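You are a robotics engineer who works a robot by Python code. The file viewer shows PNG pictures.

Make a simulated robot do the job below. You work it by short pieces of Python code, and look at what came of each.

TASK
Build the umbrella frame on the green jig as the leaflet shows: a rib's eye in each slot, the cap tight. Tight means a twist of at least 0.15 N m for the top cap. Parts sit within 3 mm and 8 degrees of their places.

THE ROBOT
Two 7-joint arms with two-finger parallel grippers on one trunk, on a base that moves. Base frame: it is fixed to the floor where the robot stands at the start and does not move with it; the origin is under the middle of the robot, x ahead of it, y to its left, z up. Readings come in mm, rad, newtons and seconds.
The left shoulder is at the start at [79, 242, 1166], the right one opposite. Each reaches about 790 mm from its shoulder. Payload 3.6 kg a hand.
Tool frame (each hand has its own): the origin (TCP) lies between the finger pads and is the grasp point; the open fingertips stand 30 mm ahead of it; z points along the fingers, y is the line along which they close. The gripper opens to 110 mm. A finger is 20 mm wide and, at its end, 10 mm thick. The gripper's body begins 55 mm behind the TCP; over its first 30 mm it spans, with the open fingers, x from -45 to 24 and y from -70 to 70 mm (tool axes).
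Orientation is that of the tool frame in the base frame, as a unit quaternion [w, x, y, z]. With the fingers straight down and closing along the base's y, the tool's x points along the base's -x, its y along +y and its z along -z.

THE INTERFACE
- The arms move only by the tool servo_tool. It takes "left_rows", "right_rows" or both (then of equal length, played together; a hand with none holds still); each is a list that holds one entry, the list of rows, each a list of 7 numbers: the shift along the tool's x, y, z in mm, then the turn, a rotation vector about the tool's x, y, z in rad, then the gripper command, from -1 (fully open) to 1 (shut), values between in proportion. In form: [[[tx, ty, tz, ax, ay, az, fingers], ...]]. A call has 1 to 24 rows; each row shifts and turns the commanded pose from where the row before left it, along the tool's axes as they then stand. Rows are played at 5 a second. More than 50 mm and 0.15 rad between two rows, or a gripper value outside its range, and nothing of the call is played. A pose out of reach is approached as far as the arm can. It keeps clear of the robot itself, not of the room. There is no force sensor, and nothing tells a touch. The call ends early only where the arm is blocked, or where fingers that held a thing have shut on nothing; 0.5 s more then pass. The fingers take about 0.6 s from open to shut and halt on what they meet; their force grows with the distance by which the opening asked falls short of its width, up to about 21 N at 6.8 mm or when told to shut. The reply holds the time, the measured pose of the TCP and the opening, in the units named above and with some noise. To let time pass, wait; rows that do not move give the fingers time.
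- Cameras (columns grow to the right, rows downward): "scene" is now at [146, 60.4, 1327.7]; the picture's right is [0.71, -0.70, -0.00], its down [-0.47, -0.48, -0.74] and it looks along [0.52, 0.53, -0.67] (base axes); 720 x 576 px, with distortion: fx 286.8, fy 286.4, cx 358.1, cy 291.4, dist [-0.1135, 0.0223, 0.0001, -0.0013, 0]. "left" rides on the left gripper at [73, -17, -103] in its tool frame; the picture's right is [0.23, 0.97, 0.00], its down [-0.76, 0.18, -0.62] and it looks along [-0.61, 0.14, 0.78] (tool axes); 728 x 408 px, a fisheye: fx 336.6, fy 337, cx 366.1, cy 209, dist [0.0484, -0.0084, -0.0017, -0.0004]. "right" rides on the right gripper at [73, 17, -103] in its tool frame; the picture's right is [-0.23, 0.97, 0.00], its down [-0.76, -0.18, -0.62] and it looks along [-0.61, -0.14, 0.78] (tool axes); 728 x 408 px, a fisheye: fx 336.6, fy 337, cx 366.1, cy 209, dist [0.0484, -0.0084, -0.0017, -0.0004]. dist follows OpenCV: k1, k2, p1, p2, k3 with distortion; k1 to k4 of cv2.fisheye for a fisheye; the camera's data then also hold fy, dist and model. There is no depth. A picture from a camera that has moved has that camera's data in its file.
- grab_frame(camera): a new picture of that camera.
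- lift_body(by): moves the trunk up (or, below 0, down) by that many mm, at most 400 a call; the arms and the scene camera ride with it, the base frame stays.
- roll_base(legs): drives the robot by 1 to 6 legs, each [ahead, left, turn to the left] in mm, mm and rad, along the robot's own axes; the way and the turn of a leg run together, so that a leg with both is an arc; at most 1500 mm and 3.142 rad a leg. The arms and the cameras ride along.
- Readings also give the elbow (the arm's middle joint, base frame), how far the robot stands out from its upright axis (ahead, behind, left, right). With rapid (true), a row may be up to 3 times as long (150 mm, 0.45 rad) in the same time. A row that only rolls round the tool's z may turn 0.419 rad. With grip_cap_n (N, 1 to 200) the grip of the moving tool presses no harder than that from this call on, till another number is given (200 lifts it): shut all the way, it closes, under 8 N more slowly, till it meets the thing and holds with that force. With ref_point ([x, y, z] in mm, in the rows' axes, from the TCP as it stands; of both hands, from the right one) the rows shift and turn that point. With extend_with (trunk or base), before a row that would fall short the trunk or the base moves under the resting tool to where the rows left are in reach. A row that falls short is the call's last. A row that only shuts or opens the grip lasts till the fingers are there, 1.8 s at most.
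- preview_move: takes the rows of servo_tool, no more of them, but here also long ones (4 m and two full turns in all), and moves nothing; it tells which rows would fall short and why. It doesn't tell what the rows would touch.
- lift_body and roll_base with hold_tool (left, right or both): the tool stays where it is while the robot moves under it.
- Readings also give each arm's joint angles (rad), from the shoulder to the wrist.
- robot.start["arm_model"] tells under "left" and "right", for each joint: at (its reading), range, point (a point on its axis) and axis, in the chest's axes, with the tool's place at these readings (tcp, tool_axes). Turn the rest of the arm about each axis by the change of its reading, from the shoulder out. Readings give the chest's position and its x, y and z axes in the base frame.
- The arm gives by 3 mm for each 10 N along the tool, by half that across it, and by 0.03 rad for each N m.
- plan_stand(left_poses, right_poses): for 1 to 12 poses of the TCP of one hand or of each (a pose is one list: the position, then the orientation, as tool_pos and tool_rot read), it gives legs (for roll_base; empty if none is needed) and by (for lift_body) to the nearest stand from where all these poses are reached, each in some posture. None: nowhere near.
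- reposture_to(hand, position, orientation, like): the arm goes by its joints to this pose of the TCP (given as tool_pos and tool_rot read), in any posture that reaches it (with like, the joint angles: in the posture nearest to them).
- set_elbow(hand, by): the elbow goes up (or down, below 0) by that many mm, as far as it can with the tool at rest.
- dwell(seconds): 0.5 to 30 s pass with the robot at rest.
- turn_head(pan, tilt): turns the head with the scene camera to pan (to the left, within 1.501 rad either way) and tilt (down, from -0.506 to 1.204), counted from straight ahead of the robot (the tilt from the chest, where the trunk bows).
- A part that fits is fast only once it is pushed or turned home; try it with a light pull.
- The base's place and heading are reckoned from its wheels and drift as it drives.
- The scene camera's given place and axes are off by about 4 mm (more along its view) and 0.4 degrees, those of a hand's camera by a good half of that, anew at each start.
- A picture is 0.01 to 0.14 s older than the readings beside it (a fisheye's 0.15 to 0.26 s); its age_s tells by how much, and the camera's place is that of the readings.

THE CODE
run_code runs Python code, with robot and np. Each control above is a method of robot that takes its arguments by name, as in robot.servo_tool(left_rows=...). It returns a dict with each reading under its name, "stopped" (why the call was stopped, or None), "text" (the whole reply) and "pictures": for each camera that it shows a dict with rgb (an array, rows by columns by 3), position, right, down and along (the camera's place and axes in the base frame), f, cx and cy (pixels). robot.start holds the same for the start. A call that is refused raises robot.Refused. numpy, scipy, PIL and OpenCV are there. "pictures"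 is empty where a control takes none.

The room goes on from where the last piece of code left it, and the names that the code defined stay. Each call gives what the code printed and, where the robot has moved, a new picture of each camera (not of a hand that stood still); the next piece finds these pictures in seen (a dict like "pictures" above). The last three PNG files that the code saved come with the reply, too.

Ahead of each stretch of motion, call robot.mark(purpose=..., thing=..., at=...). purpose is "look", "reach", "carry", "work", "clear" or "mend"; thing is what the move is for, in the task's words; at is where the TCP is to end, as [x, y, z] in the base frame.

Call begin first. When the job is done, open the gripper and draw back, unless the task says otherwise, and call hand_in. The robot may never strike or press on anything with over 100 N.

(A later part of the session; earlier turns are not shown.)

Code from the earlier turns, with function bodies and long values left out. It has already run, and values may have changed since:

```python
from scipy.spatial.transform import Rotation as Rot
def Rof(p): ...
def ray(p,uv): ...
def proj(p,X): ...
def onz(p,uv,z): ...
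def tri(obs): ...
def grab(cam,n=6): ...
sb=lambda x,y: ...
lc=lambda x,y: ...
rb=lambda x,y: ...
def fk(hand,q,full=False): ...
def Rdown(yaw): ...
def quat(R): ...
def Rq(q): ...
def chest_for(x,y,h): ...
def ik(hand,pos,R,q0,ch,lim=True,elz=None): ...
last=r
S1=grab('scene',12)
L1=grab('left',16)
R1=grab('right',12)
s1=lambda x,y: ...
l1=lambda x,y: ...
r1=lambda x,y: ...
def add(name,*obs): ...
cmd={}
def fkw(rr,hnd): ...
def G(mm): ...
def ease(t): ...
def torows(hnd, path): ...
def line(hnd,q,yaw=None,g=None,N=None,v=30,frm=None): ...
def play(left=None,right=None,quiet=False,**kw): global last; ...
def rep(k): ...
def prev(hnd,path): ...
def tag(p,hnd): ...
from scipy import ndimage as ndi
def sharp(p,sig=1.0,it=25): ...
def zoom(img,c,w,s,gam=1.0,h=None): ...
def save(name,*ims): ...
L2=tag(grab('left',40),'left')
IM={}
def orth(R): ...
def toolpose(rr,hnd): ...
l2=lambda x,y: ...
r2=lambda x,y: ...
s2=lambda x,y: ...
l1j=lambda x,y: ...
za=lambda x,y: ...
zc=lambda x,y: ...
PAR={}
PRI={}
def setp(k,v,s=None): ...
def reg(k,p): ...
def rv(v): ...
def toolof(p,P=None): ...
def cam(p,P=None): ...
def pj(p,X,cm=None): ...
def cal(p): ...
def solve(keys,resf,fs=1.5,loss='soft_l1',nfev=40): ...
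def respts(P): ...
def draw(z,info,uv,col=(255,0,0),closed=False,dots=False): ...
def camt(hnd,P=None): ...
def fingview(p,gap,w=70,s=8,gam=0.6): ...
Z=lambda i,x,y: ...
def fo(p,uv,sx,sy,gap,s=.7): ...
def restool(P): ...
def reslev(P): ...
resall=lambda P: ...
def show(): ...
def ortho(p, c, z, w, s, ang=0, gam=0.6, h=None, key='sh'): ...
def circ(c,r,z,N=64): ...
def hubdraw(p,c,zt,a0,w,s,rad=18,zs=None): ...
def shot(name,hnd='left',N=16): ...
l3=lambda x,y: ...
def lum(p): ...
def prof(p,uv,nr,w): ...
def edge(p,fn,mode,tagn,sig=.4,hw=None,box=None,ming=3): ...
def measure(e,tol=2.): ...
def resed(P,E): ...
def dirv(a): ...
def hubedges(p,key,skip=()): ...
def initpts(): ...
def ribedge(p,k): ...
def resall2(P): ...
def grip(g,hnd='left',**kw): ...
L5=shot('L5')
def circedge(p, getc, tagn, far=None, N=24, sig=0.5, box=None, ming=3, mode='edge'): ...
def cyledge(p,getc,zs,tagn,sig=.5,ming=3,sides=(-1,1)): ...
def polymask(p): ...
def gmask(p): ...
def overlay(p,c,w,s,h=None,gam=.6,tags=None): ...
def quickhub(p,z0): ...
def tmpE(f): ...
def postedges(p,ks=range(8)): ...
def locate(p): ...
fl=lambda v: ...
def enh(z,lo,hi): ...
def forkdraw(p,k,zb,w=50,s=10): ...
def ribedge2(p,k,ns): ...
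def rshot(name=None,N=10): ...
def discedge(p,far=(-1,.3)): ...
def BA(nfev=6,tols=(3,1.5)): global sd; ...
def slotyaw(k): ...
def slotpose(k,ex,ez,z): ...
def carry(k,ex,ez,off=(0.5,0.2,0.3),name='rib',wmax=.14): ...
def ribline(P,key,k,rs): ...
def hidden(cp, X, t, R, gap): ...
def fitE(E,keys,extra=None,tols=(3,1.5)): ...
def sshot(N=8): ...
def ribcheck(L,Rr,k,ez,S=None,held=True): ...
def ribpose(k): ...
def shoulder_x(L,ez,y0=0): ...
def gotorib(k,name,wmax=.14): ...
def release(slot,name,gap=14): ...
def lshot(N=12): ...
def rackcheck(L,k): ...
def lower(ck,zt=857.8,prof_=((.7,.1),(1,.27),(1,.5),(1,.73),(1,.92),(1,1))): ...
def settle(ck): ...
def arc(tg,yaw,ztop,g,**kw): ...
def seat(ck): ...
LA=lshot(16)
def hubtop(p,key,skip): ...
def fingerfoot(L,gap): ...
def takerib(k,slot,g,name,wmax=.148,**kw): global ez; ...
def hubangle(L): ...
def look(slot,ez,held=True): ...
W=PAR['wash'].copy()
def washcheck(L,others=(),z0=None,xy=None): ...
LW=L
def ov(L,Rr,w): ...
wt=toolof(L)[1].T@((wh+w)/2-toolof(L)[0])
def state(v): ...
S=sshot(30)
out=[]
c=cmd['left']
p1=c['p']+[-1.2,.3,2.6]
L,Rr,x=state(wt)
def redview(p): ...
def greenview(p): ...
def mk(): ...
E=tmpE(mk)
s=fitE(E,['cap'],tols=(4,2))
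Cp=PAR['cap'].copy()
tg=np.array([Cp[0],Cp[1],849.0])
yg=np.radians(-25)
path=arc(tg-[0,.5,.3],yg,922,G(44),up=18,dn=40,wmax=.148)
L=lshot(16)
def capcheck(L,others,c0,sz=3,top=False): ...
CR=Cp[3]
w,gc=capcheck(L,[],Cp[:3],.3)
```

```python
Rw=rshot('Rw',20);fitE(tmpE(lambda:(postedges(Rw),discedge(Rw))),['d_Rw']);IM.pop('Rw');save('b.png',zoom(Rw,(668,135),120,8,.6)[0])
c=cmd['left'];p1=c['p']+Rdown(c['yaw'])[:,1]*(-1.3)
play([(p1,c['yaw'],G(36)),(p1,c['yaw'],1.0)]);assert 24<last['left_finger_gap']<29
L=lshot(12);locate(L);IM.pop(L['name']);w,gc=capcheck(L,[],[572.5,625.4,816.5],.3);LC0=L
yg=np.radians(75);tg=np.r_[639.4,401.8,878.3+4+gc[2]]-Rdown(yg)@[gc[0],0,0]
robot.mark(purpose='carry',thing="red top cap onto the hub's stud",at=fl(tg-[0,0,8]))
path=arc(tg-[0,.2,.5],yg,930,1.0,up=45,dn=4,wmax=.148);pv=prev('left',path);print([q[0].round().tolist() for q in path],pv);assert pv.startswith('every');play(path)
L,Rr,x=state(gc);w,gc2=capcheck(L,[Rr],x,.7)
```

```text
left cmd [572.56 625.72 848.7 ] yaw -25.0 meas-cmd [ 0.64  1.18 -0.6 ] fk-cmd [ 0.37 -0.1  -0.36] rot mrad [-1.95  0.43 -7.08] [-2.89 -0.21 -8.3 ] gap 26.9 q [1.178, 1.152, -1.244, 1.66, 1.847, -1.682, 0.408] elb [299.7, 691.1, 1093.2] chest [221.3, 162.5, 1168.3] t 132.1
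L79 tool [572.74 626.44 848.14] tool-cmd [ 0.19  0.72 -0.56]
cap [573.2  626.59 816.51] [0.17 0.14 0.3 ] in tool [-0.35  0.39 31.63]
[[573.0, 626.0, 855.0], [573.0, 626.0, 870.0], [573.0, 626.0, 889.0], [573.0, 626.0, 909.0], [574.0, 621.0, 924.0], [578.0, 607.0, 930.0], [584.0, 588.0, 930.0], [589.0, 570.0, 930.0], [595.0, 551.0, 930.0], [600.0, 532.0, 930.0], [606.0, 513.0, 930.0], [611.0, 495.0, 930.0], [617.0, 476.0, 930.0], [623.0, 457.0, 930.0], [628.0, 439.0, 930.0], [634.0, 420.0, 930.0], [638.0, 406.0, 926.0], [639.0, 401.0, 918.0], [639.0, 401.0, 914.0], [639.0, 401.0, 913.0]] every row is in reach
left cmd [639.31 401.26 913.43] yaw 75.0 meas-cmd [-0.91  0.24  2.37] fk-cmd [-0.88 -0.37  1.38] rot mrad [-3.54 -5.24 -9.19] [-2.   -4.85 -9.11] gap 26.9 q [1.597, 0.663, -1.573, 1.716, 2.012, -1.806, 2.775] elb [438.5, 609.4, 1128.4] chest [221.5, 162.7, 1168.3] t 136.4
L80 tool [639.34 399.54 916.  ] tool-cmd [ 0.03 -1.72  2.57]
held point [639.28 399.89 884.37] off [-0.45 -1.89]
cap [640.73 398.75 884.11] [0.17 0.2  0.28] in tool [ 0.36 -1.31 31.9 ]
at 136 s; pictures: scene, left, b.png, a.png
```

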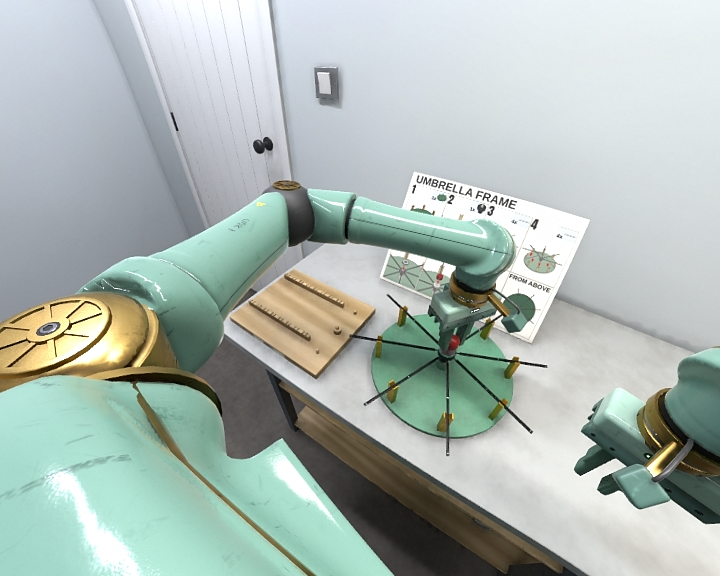

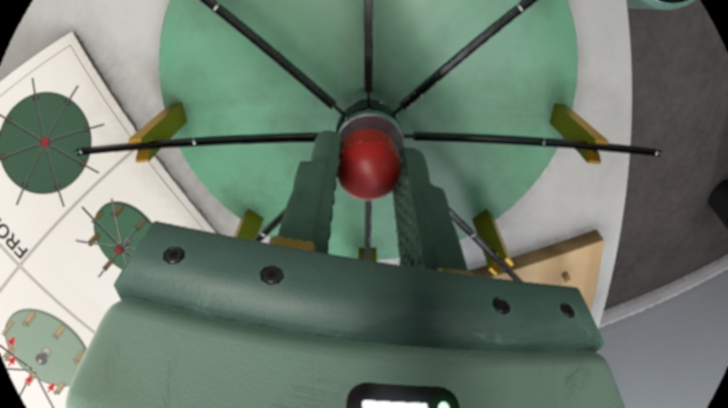

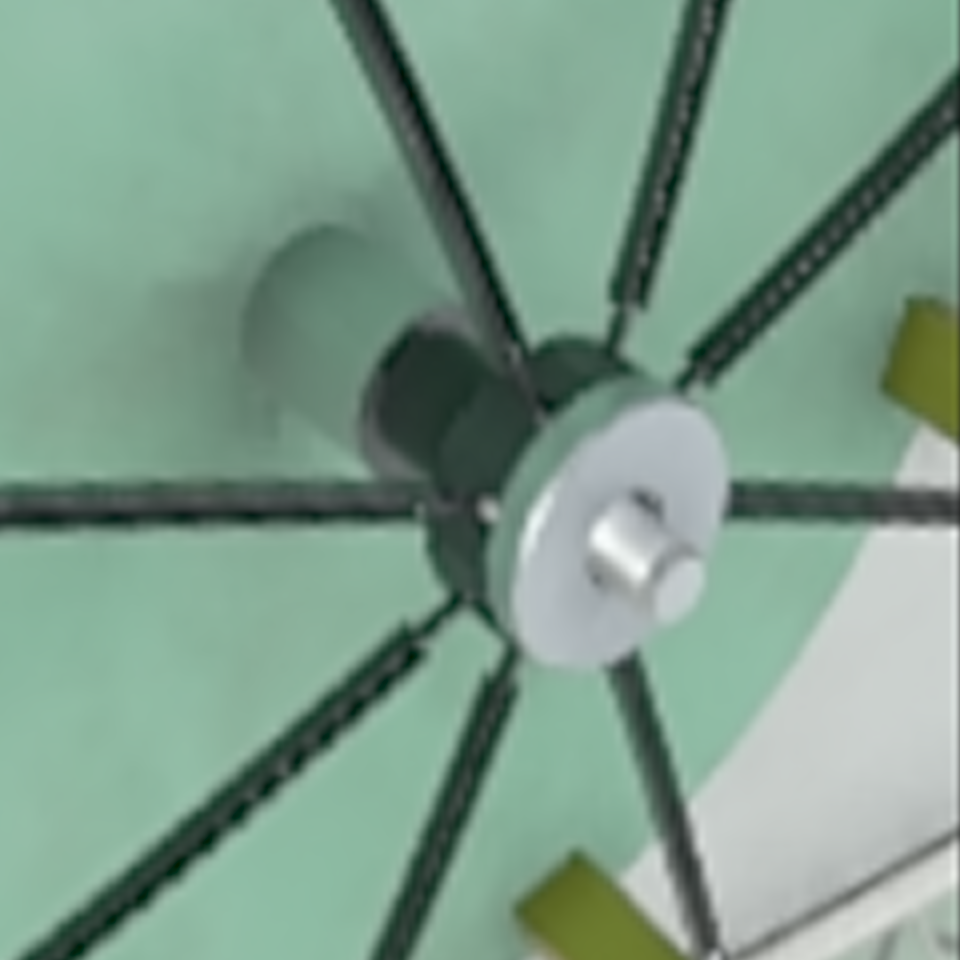

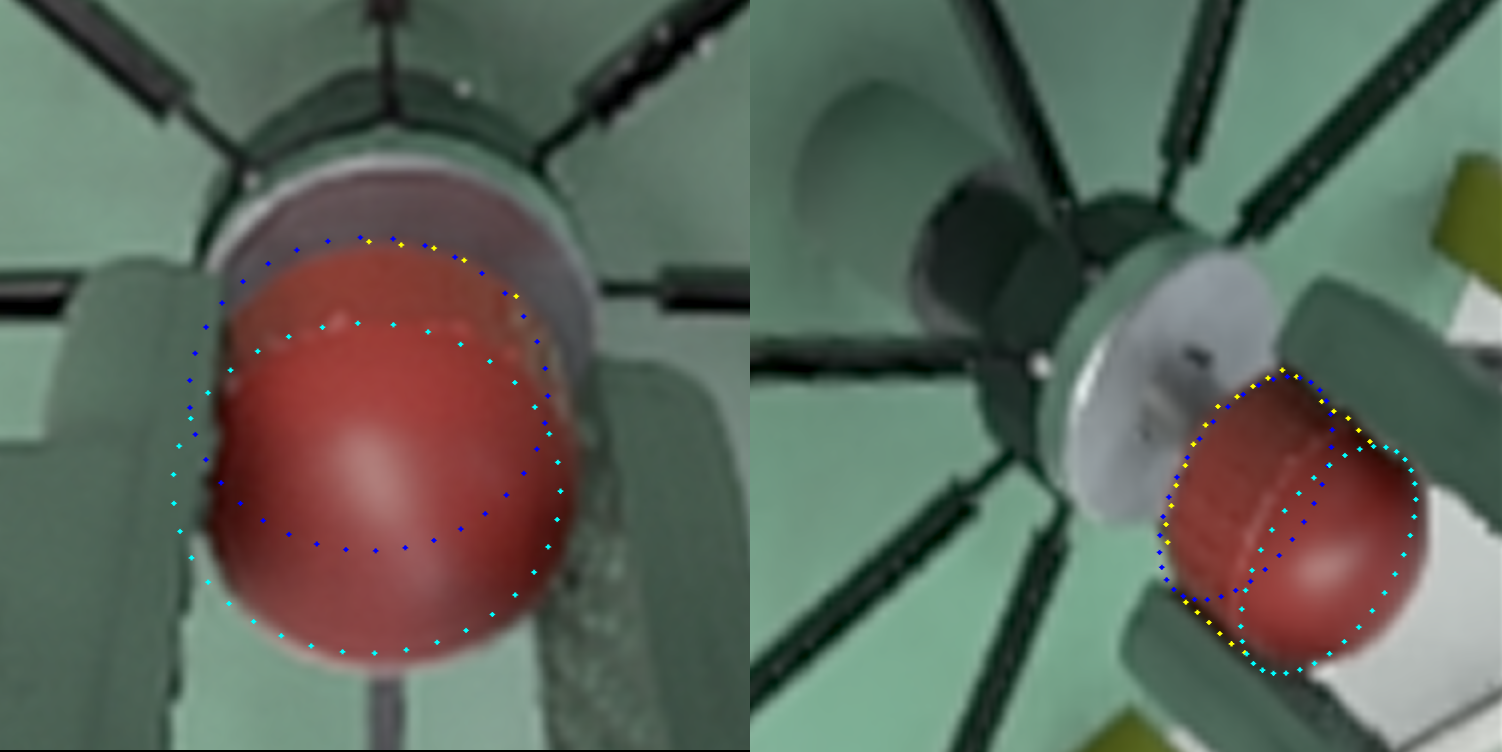

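```python
def washxy(p,arc_=(0,1),z=868.0,r=17.1):
    setp('wq',[639.2,401.9],[3,3]);E=tmpE(lambda:circedge(p,lambda P:[*P['wq'],z,r],'wq',arc_,N=48,ming=1.5));s=fitE(E,['wq'],tols=(3,2,1.5));w=PAR.pop('wq');PRI.pop('wq');return w,E
wl,E=washxy(L,r=17.4,z=867.3);wr,E2=washxy(Rr,(-.2,1));print('washer L',wl,'R',wr,'Rw',washxy(Rw,(-1,1))[0])
print('stud top Rw',onz(cal(Rw),Z((608,75,8),678,593),877.8))
pr_=dirv(np.radians(153))[:2];print('R lateral cap-washer',(w[:2]-wr)@pr_,'L lateral',(x[:2]-wl)@pr_,'L',x[:2]-wl,'R',w[:2]-wr)
z,i=zoom(L['sh'],(366,150),125,7,.7)
draw(z,i,pj(L,circ(wl,17.4,867.3,48)),(255,255,0),dots=True);draw(z,i,pj(L,circ(wl,17.5,862.5,48)),(255,0,255),dots=True);draw(z,i,pj(L,circ(x,CR,x[2],36)),(0,0,255),dots=True);draw(z,i,pj(L,circ(x,CR,x[2]+13,36)),(0,255,255),dots=True)
save('a.png',z);save('b.png',zoom(LC0['sh'],(368,160),90,7,.7)[0],zoom(L['sh'],(368,160),90,7,.7)[0])
print(PAR['d_'+L['name']],PAR['d_Rq'],PAR['d_Rw'],1e3*Rot.from_matrix(toolof(L)[1]@Rdown(yg).T).as_rotvec())
```

```text
washer L [639.74 402.77] R [638.17 400.4 ] Rw [638.66 401.29]
stud top Rw [639.75 401.97 877.8 ]
R lateral cap-washer -3.0347367591072905 L lateral -0.9045007120905187 L [-0.46 -2.89] R [ 2.57 -1.65]
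[ 0.93 -1.65  0.7  -0.   -0.    0.  ] [-0.18 -0.3   0.09 -0.   -0.   -0.  ] [-0.19 -0.07  0.32  0.   -0.   -0.  ] [-3.01 -7.11 -9.04]
at 136 s; pictures: a.png, b.png
```

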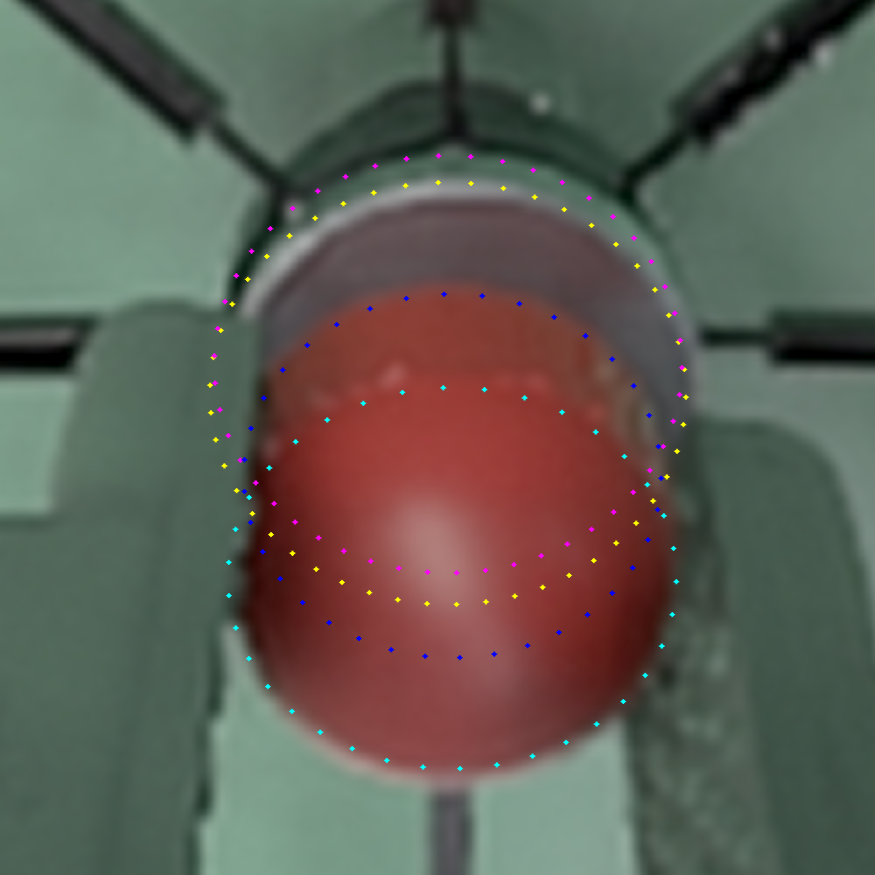

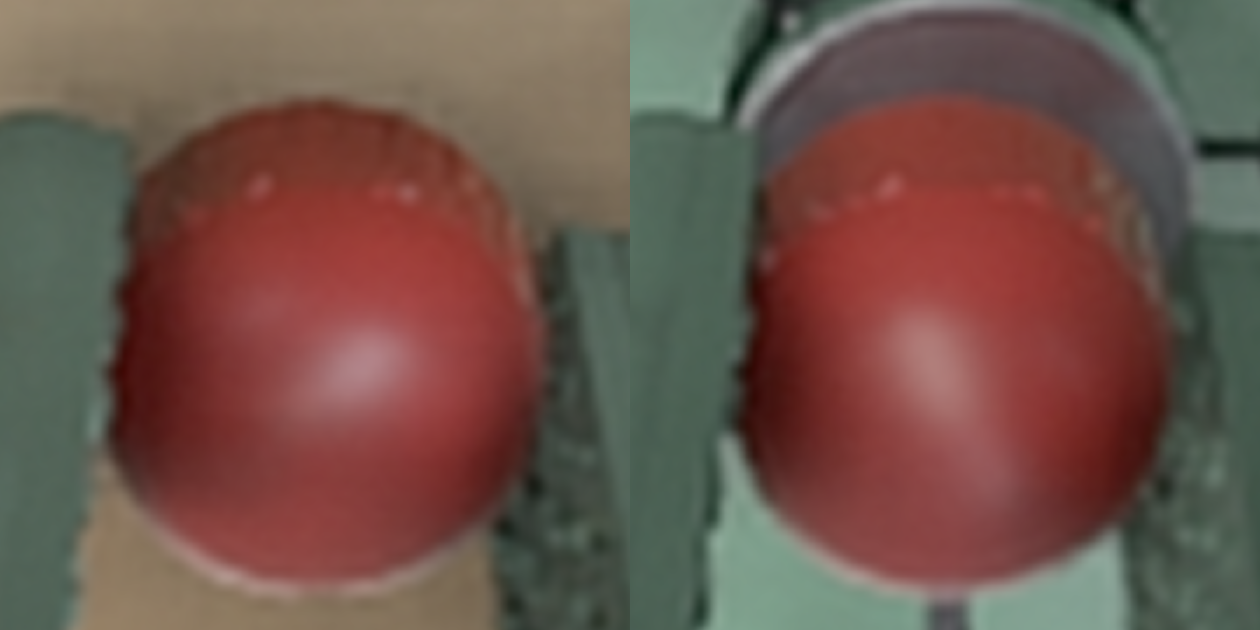

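```python
gc=np.array([-0.1,0.3,31.9]);ST=np.array([639.35,402.2])
def capov(L,Rr,x):
    out=[]
    for p,c,ww,s in((L,(366,150),125,6),(Rr,(680,140),94,8)):
        z,i=zoom(p.get('sh',p['rgb']),c,ww,s,.7)
        draw(z,i,pj(p,circ(ST,17.4,867.5,40)),(255,255,0),dots=True);draw(z,i,pj(p,circ(x,13.6,x[2],30)),(0,0,255),dots=True);draw(z,i,pj(p,circ(x,13.6,x[2]+13,30)),(0,255,255),dots=True);out.append(z)
    save('a.png',*out)
c=cmd['left'];play([(c['p']+np.array([0,1.6*s,-d]),c['yaw'],1.0) for s,d in((.6,1),(1,2.2))])
L,Rr,x=state(gc);print('off stud',x[:2]-ST);capov(L,Rr,x)
```

```text
left cmd [639.31 402.86 911.23] yaw 75.0 meas-cmd [-0.21 -1.16  0.07] fk-cmd [-0.15 -1.14  0.75] rot mrad [ 1.96  4.02 -2.  ] [ 1.71  4.29 -0.41] gap 26.9 q [1.595, 0.658, -1.578, 1.703, 2.016, -1.808, 2.777] elb [442.6, 609.3, 1131.7] chest [221.7, 162.4, 1168.3] t 137.3
L81 tool [640.79 401.88 911.96] tool-cmd [ 1.48 -0.98  0.73]
held point [640.46 402.1  880.06] off [0.72 0.32]
off stud [ 1.11 -0.1 ]
at 137 s; pictures: scene, left, a.png
```

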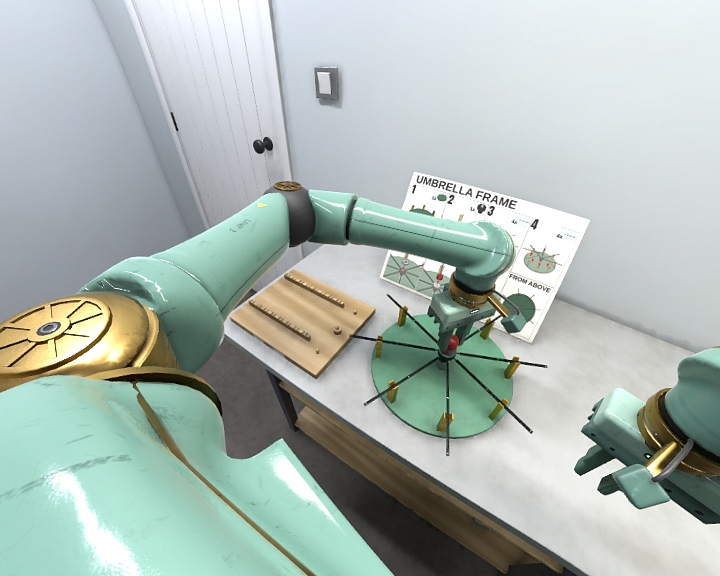

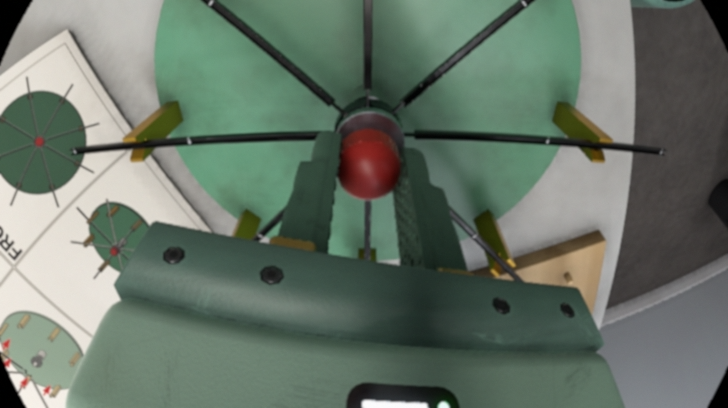

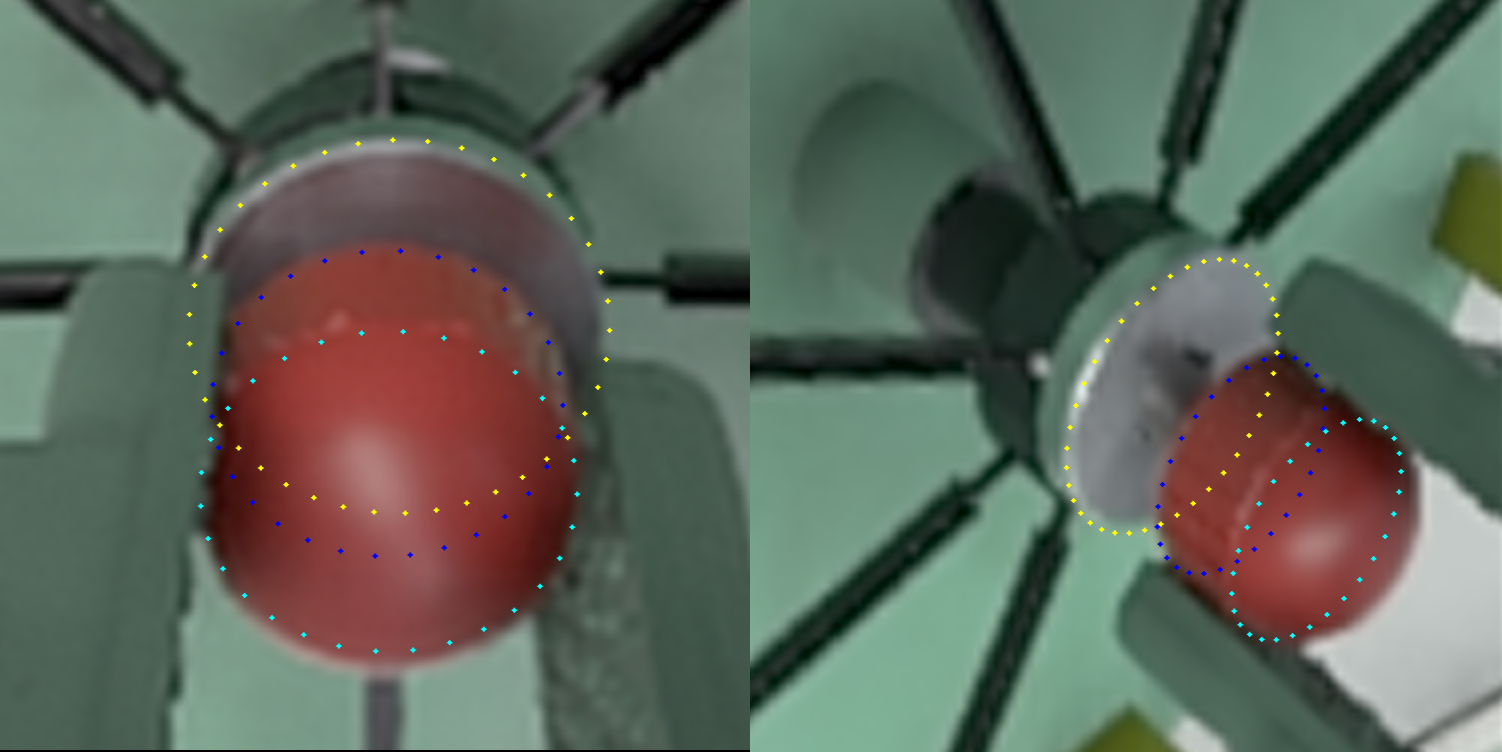

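```python
c=cmd['left'];play([(c['p']+np.array([-1.0*s,0.1*s,-d]),c['yaw'],1.0) for s,d in((.8,.4),(1,1.5),(1,3.2),(1,5))])
L,Rr,x=state(gc);print('off stud',x[:2]-ST);capov(L,Rr,x)
```

```text
left cmd [638.31 402.96 906.23] yaw 75.0 meas-cmd [ 0.99 -0.56  2.87] fk-cmd [-0.06 -0.49  2.27] rot mrad [ 0.37  2.8  -4.8 ] [-0.12 -0.79 -4.41] gap 26.9 q [1.585, 0.663, -1.576, 1.709, 2.0, -1.798, 2.77] elb [439.0, 608.8, 1123.9] chest [221.6, 162.6, 1168.3] t 138.6
L82 tool [638.9  401.66 908.11] tool-cmd [ 0.59 -1.3   1.89]
held point [638.63 401.82 876.21] off [-1.11  0.04]
off stud [-0.72 -0.38]
at 139 s; pictures: scene, left, a.png
```

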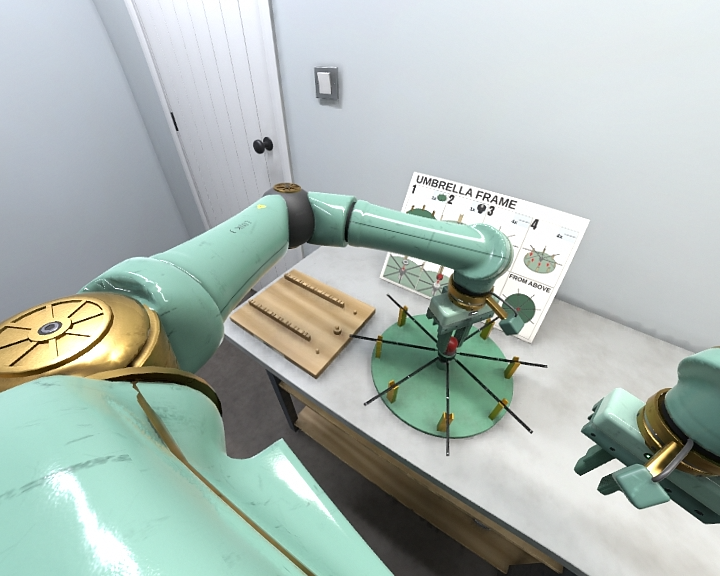

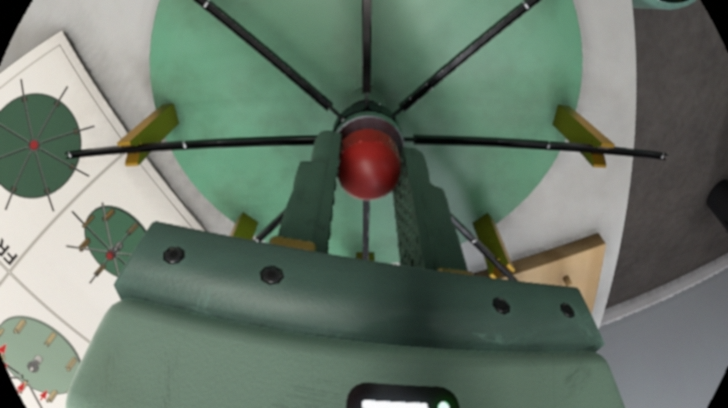

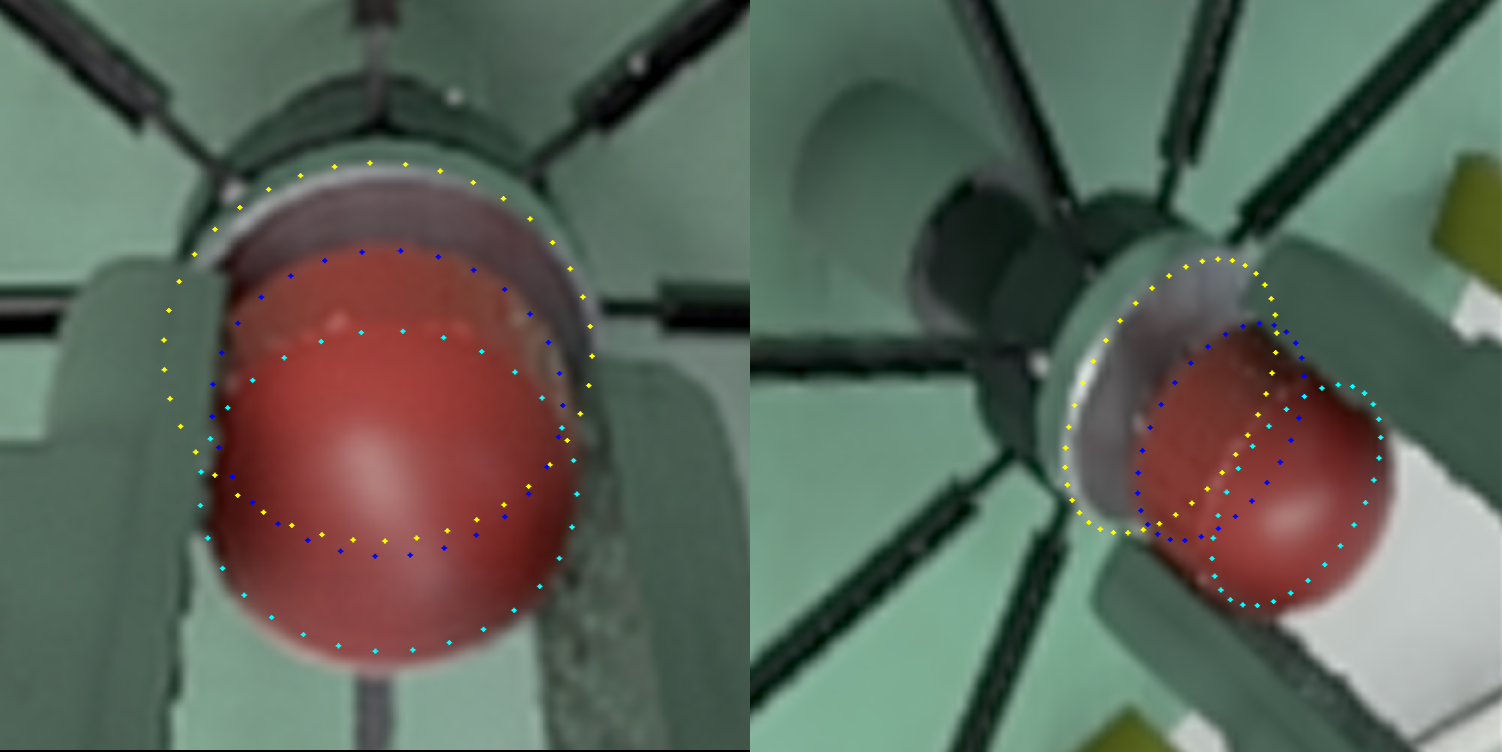

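```python
c=cmd['left'];play([(c['p']+np.array([0.1,0.2,-d]),c['yaw'],1.0) for d in(1.5,3)])
L,Rr,x=state(gc);print('off stud',x[:2]-ST);capov(L,Rr,x)
```

```text
left cmd [638.41 403.16 903.23] yaw 75.0 meas-cmd [ 0.39 -0.76  3.07] fk-cmd [-0.24 -0.76  3.12] rot mrad [ 1.22 -1.59 -3.58] [ 2.18  0.01 -2.98] gap 26.9 q [1.581, 0.66, -1.578, 1.705, 1.995, -1.796, 2.77] elb [440.6, 611.5, 1123.8] chest [221.2, 162.6, 1168.4] t 139.1
L83 tool [638.93 401.9  906.23] tool-cmd [ 0.52 -1.26  3.01]
held point [638.71 402.12 874.33] off [-1.03  0.34]
off stud [-0.64 -0.08]
at 139 s; pictures: scene, a.png
```

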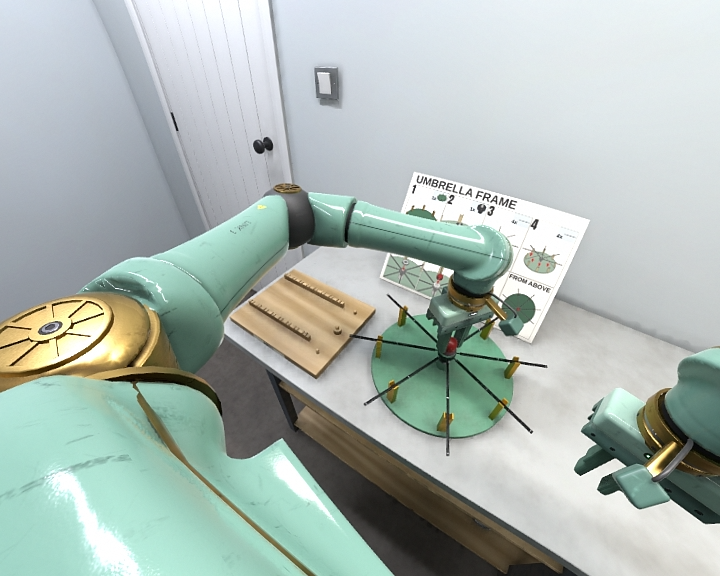

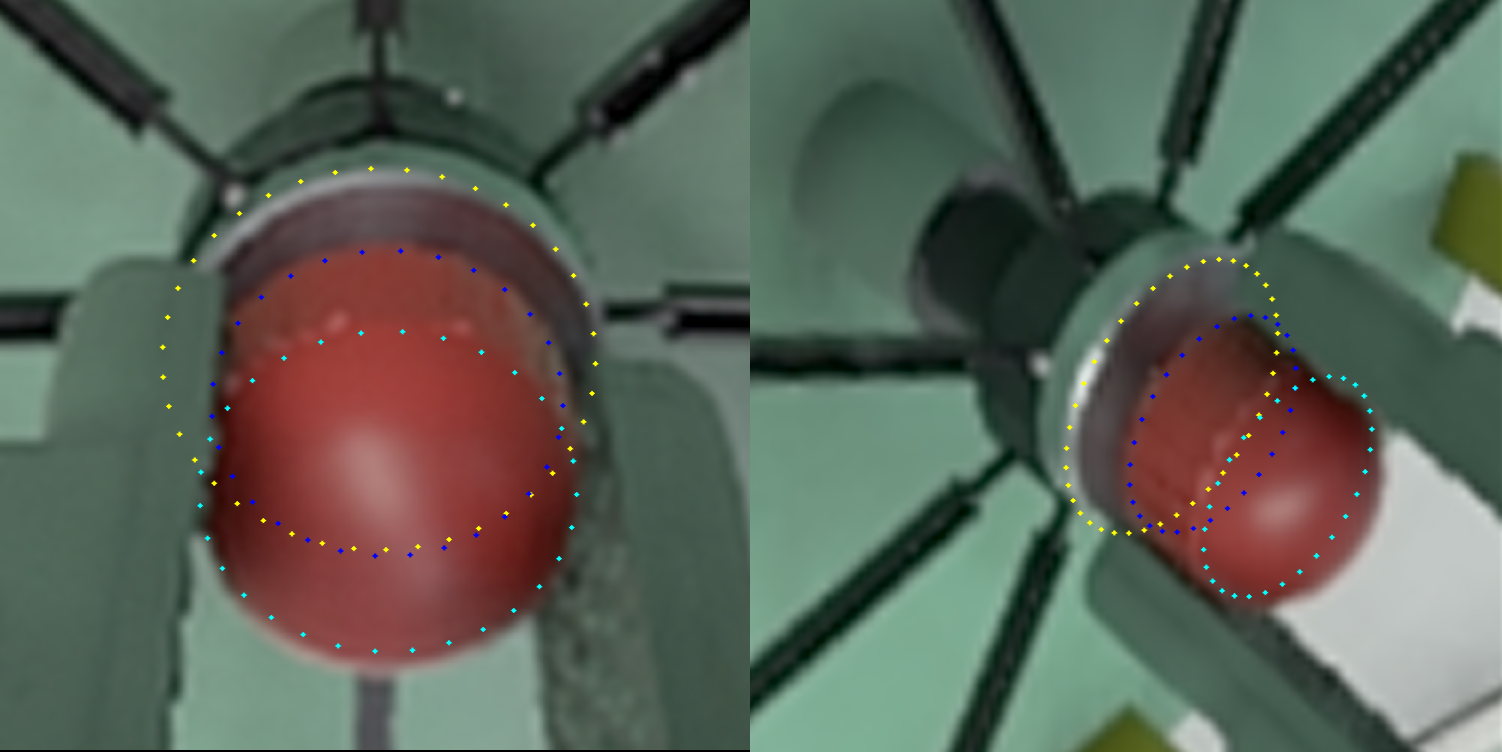

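```python
def turn(deg,dz=0,dxy=(0,0),w=0.28):
    c=cmd['left'];N=int(np.ceil(np.radians(abs(deg))/w))+1;ws=np.ones(N);ws[0]=ws[-1]=.5;s=np.cumsum(ws)/ws.sum()
    d=np.array([*dxy,-dz])
    play([(c['p']+d*si,c['yaw']-np.radians(deg)*si,c['g']) for si in s],**({'rapid':True} if np.any(d) and w>.15 else {}))
HIST=[]
def cs():
    global L,Rr,x
    L,Rr,x=state(gc);print('off stud',x[:2]-ST);capov(L,Rr,x);HIST.append((np.degrees(cmd['left']['yaw']),x[2],L,Rr))
HIST.append((75,x[2],L,Rr))
robot.mark(purpose='work',thing='screw the top cap clockwise until tight',at=fl(cmd['left']['p']-[0,0,3]))
turn(90,0.6);cs()
```

```text
left cmd [638.41 403.16 902.63] yaw -15.0 meas-cmd [ 1.99 -0.66  2.07] fk-cmd [ 0.46 -1.04  2.88] rot mrad [-1.31 -9.91 -7.  ] [-0.55 -6.85 -6.76] gap 26.9 q [1.431, 0.653, -1.375, 1.71, 1.969, -1.96, 1.253] elb [431.7, 608.5, 1091.7] chest [221.6, 162.2, 1168.1] t 140.9
L84 tool [639.33 402.23 905.87] tool-cmd [ 0.92 -0.93  3.24]
held point [639.77 402.46 873.97] off [0.04 0.68]
off stud [0.42 0.26]
at 141 s; pictures: scene, left, a.png
```

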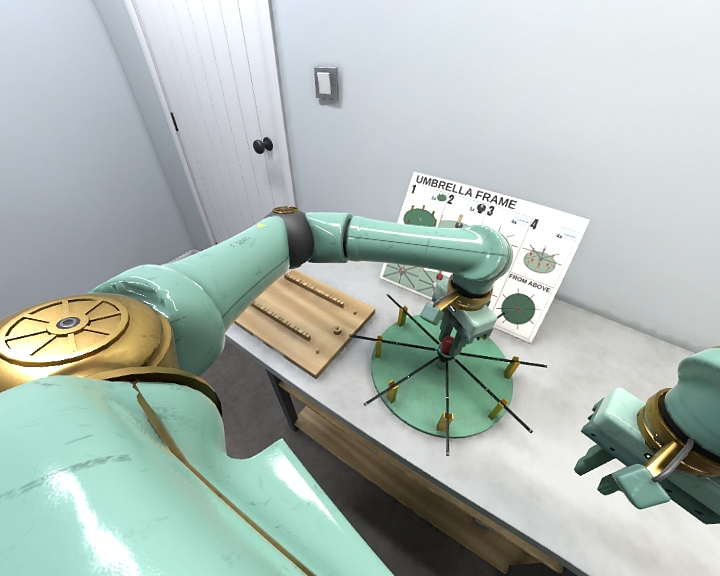

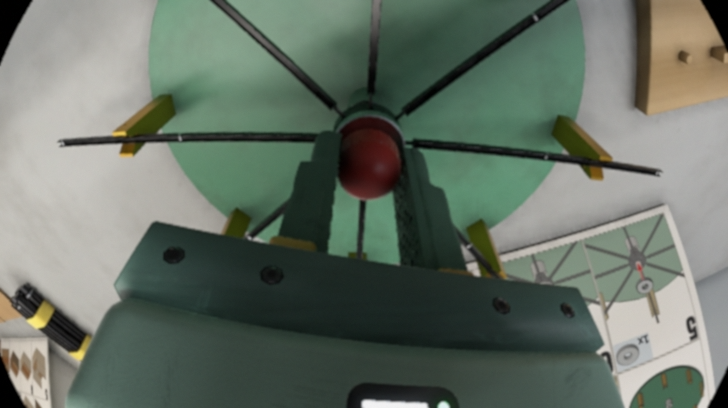

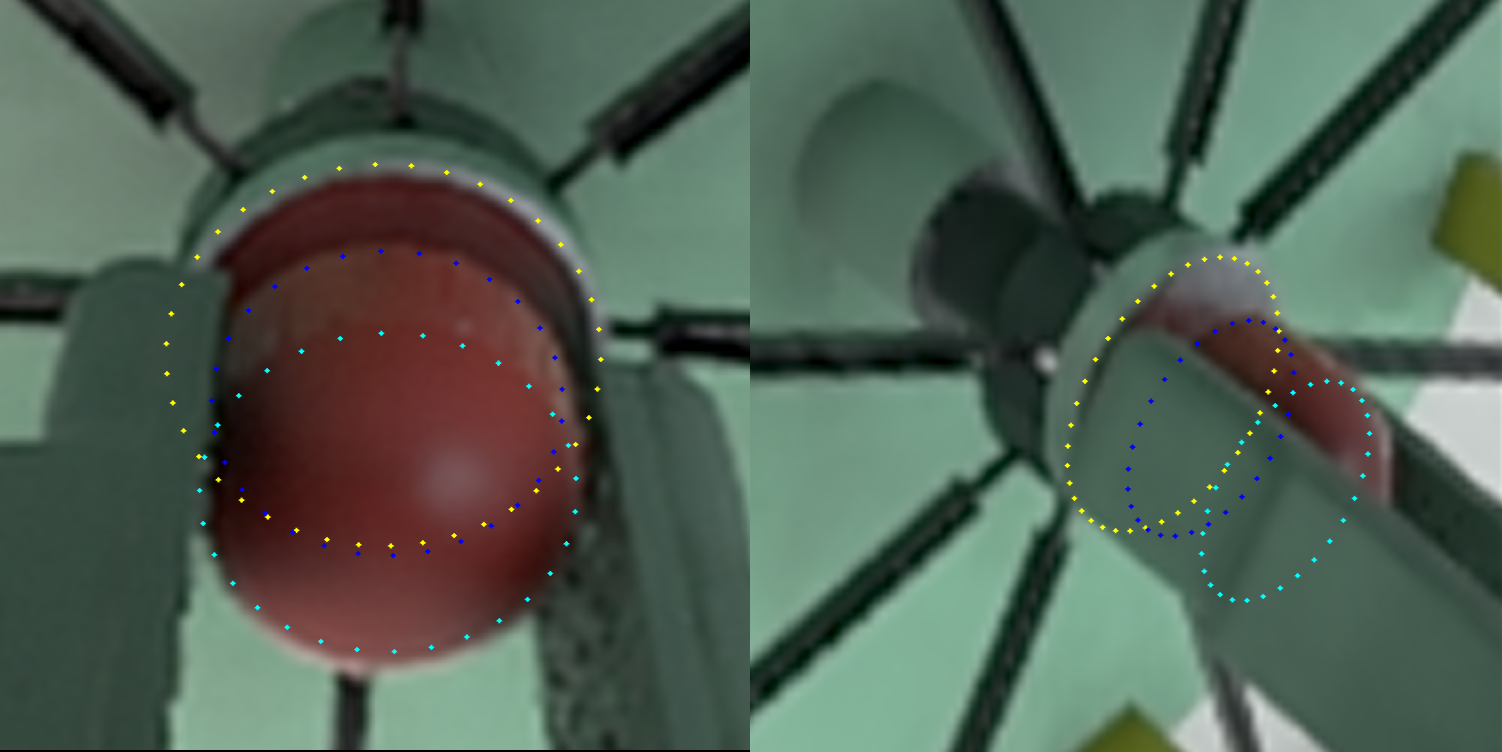

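```python
turn(180,0.8,(0,-.3));cs()
```

```text
left cmd [638.41 402.86 901.83] yaw -195.0 meas-cmd [ 1.79 -1.36  3.77] fk-cmd [-1.75 -1.57  3.67] rot mrad [-3.97  0.52 -1.06] [-0.36 -1.79 -0.79] gap 26.9 q [1.129, 0.543, -0.949, 1.705, 1.984, -2.396, -1.724] elb [421.7, 577.4, 1022.4] chest [219.7, 161.3, 1169.6] t 144.0
L85 tool [639.91 401.46 905.07] tool-cmd [ 1.5  -1.4   3.24]
held point [639.79 401.14 873.17] off [ 0.06 -0.64]
off stud [ 0.44 -1.06]
at 144 s; pictures: scene, left, a.png
```

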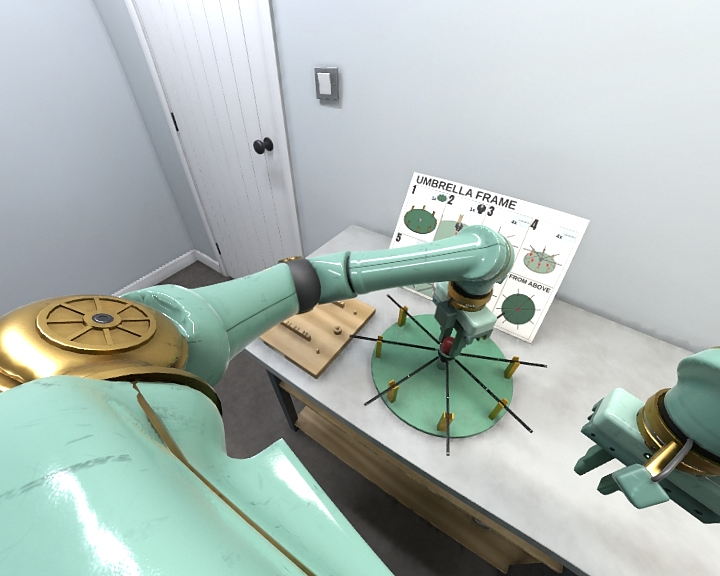

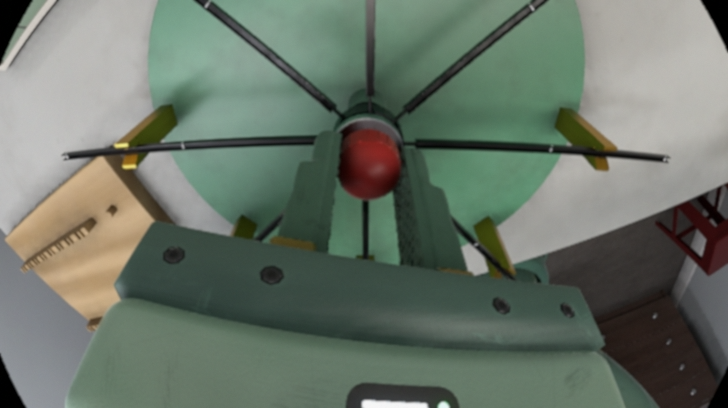

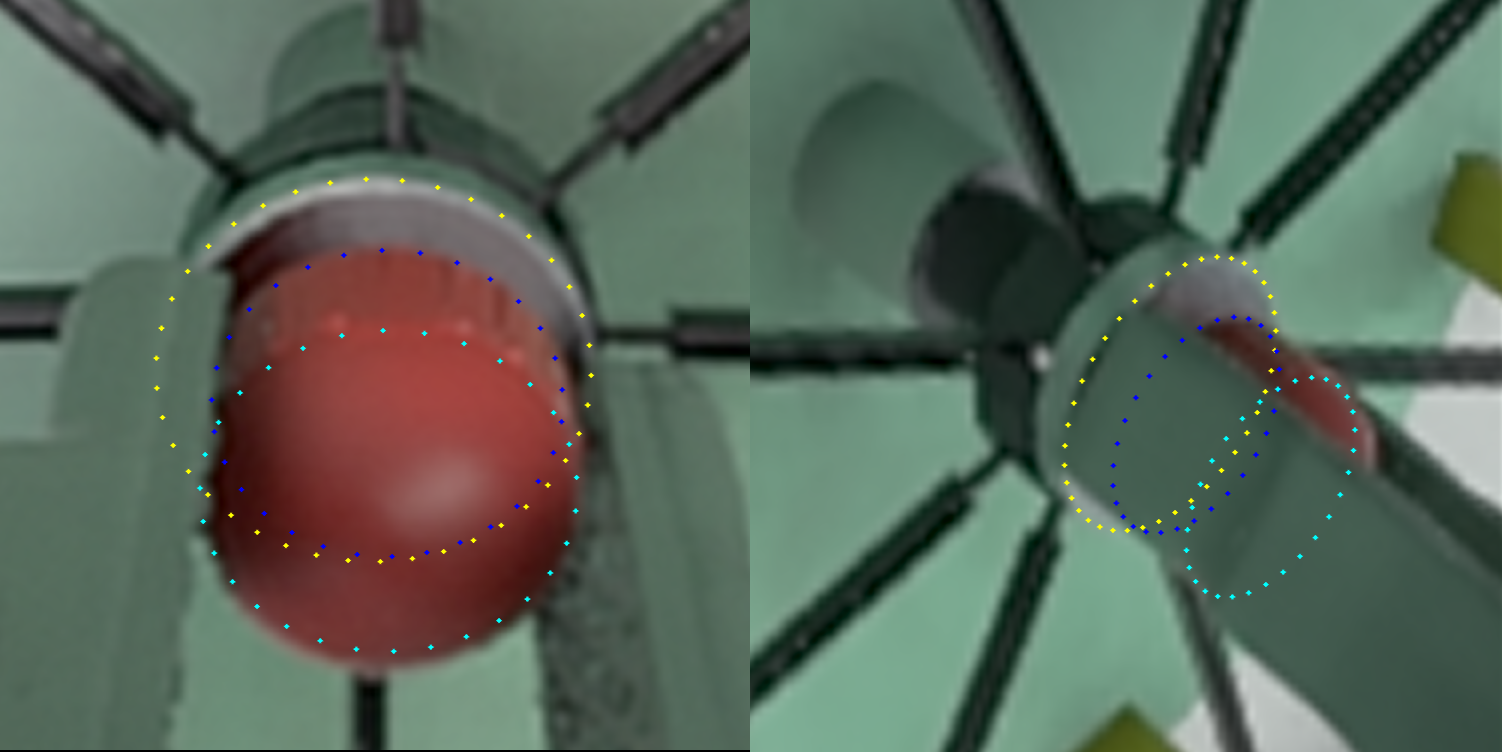

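```python
turn(60,1.5,(-.3,.3));cs()
```

```text
left cmd [638.11 403.16 900.33] yaw -255.0 meas-cmd [ 0.49 -0.16  4.47] fk-cmd [-0.98 -2.17  5.47] rot mrad [-4.02 -1.96 -5.2 ] [-2.64 -2.63 -5.21] gap 26.9 q [1.056, 0.49, -0.833, 1.703, 2.012, -2.548, -2.71] elb [416.9, 565.8, 1000.2] chest [219.5, 161.3, 1169.5] t 145.4
L86 tool [637.87 402.91 904.56] tool-cmd [-0.24 -0.25  4.24]
held point [637.77 402.81 872.66] off [-1.96  1.03]
off stud [-1.58  0.61]
at 145 s; pictures: scene, left, a.png
```

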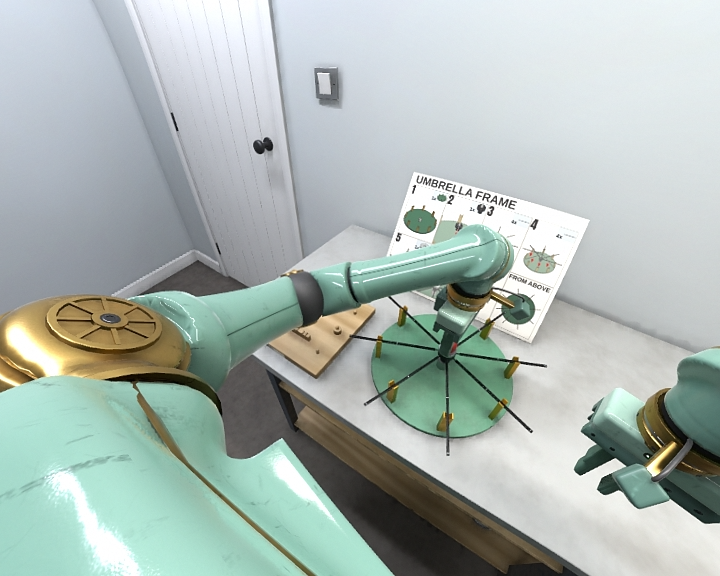

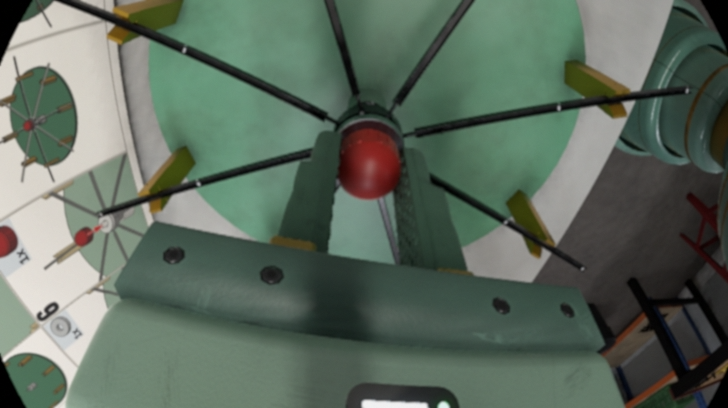

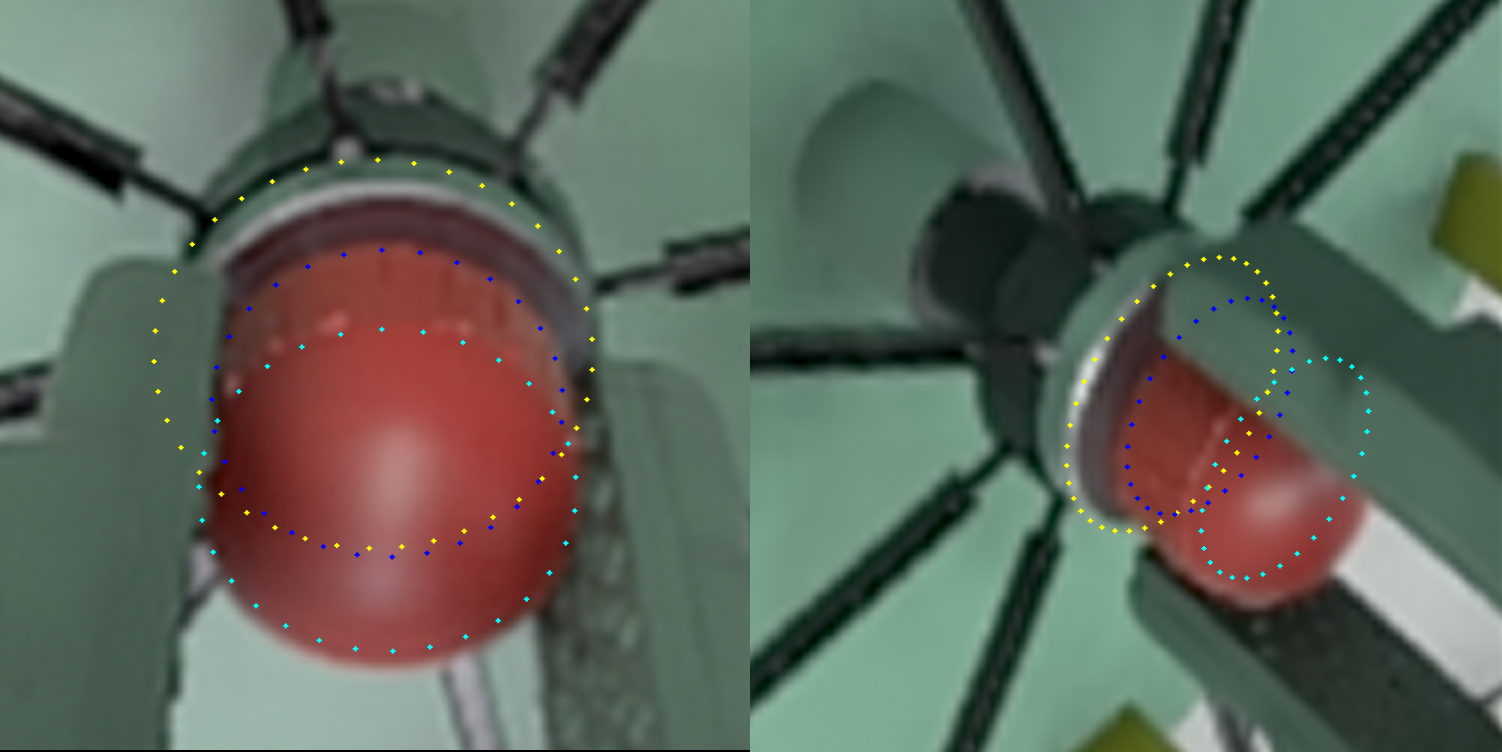

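```python
def locate(p):
    E=tmpE(lambda:(circedge(p,lambda P:[*P['jig'][:2],*P['disc']],'disc',(-1,1),N=72,sig=.7),postedges(p)))
    setp('d_'+p['name'],PAR['d_'+p['name']]);PRI['d_'+p['name']]=(np.zeros(6),np.array([1.]*3+[.002]*3))
    for tol in(5,3,1.5):
        for e in E: measure(e,tol)
        solve(['d_'+p['name']],lambda P:resed(P,E),loss='cauchy' if tol<4 else 'soft_l1')
    r=resed(PAR,E);t,R=toolof(p);print(p['name'],'tool',t,'tool-cmd',t-p['cmd']['p'],'n',len(r),'rms',np.sqrt(np.mean(r**2)).round(2));return E
for yy,zz,Lh,Rh in HIST: locate(Lh)
c=cmd['left'];p1=c['p']+[0.5,-0.5,3.2];play([(p1,c['yaw'],1.0),(p1,c['yaw'],G(40))],quiet=True)
Ra=rshot(N=12)
turn(-330,w=.4)
L=lshot();locate(L);IM.pop(L['name']);Rr=rshot(N=12);fitE(tmpE(lambda:(postedges(Rr),discedge(Rr))),['d_Rq']);CR=13.7
w,gq=capcheck(L,[Rr],[*ST,872.5],3)
save('b.png',*[zoom(p,(680,140),70,7,.7)[0] for p in(HIST[-1][3],Ra,Rr)])
```

```text
L83 tool [639.01 401.86 906.28] tool-cmd [ 0.6  -1.3   3.06] n 51 rms 0.43
L84 tool [640.37 402.58 905.88] tool-cmd [ 1.96 -0.59  3.26] n 35 rms 0.82
L85 tool [639.98 401.48 905.05] tool-cmd [ 1.57 -1.39  3.22] n 49 rms 0.3
L86 tool [639.08 400.28 905.04] tool-cmd [ 0.97 -2.89  4.71] n 43 rms 1.02
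left cmd [638.61 402.66 903.53] yaw 75.0 meas-cmd [-0.81 -0.56  0.37] fk-cmd [-0.81 -0.72 -0.47] rot mrad [-3.17 -2.43 -2.  ] [-2.49 -1.34 -2.34] gap 39.5 q [1.607, 0.66, -1.625, 1.705, 1.99, -1.745, 2.751] elb [438.4, 609.3, 1131.1] chest [221.1, 162.8, 1168.5] t 149.9
L87 tool [639.07 402.64 904.19] tool-cmd [ 0.46 -0.02  0.66] n 34 rms 0.62
cap [639.28 403.41 871.04] [0.07 0.21 0.39] in tool [-0.88  0.03 33.15]
at 150 s; pictures: scene, left, a.png, b.png
```

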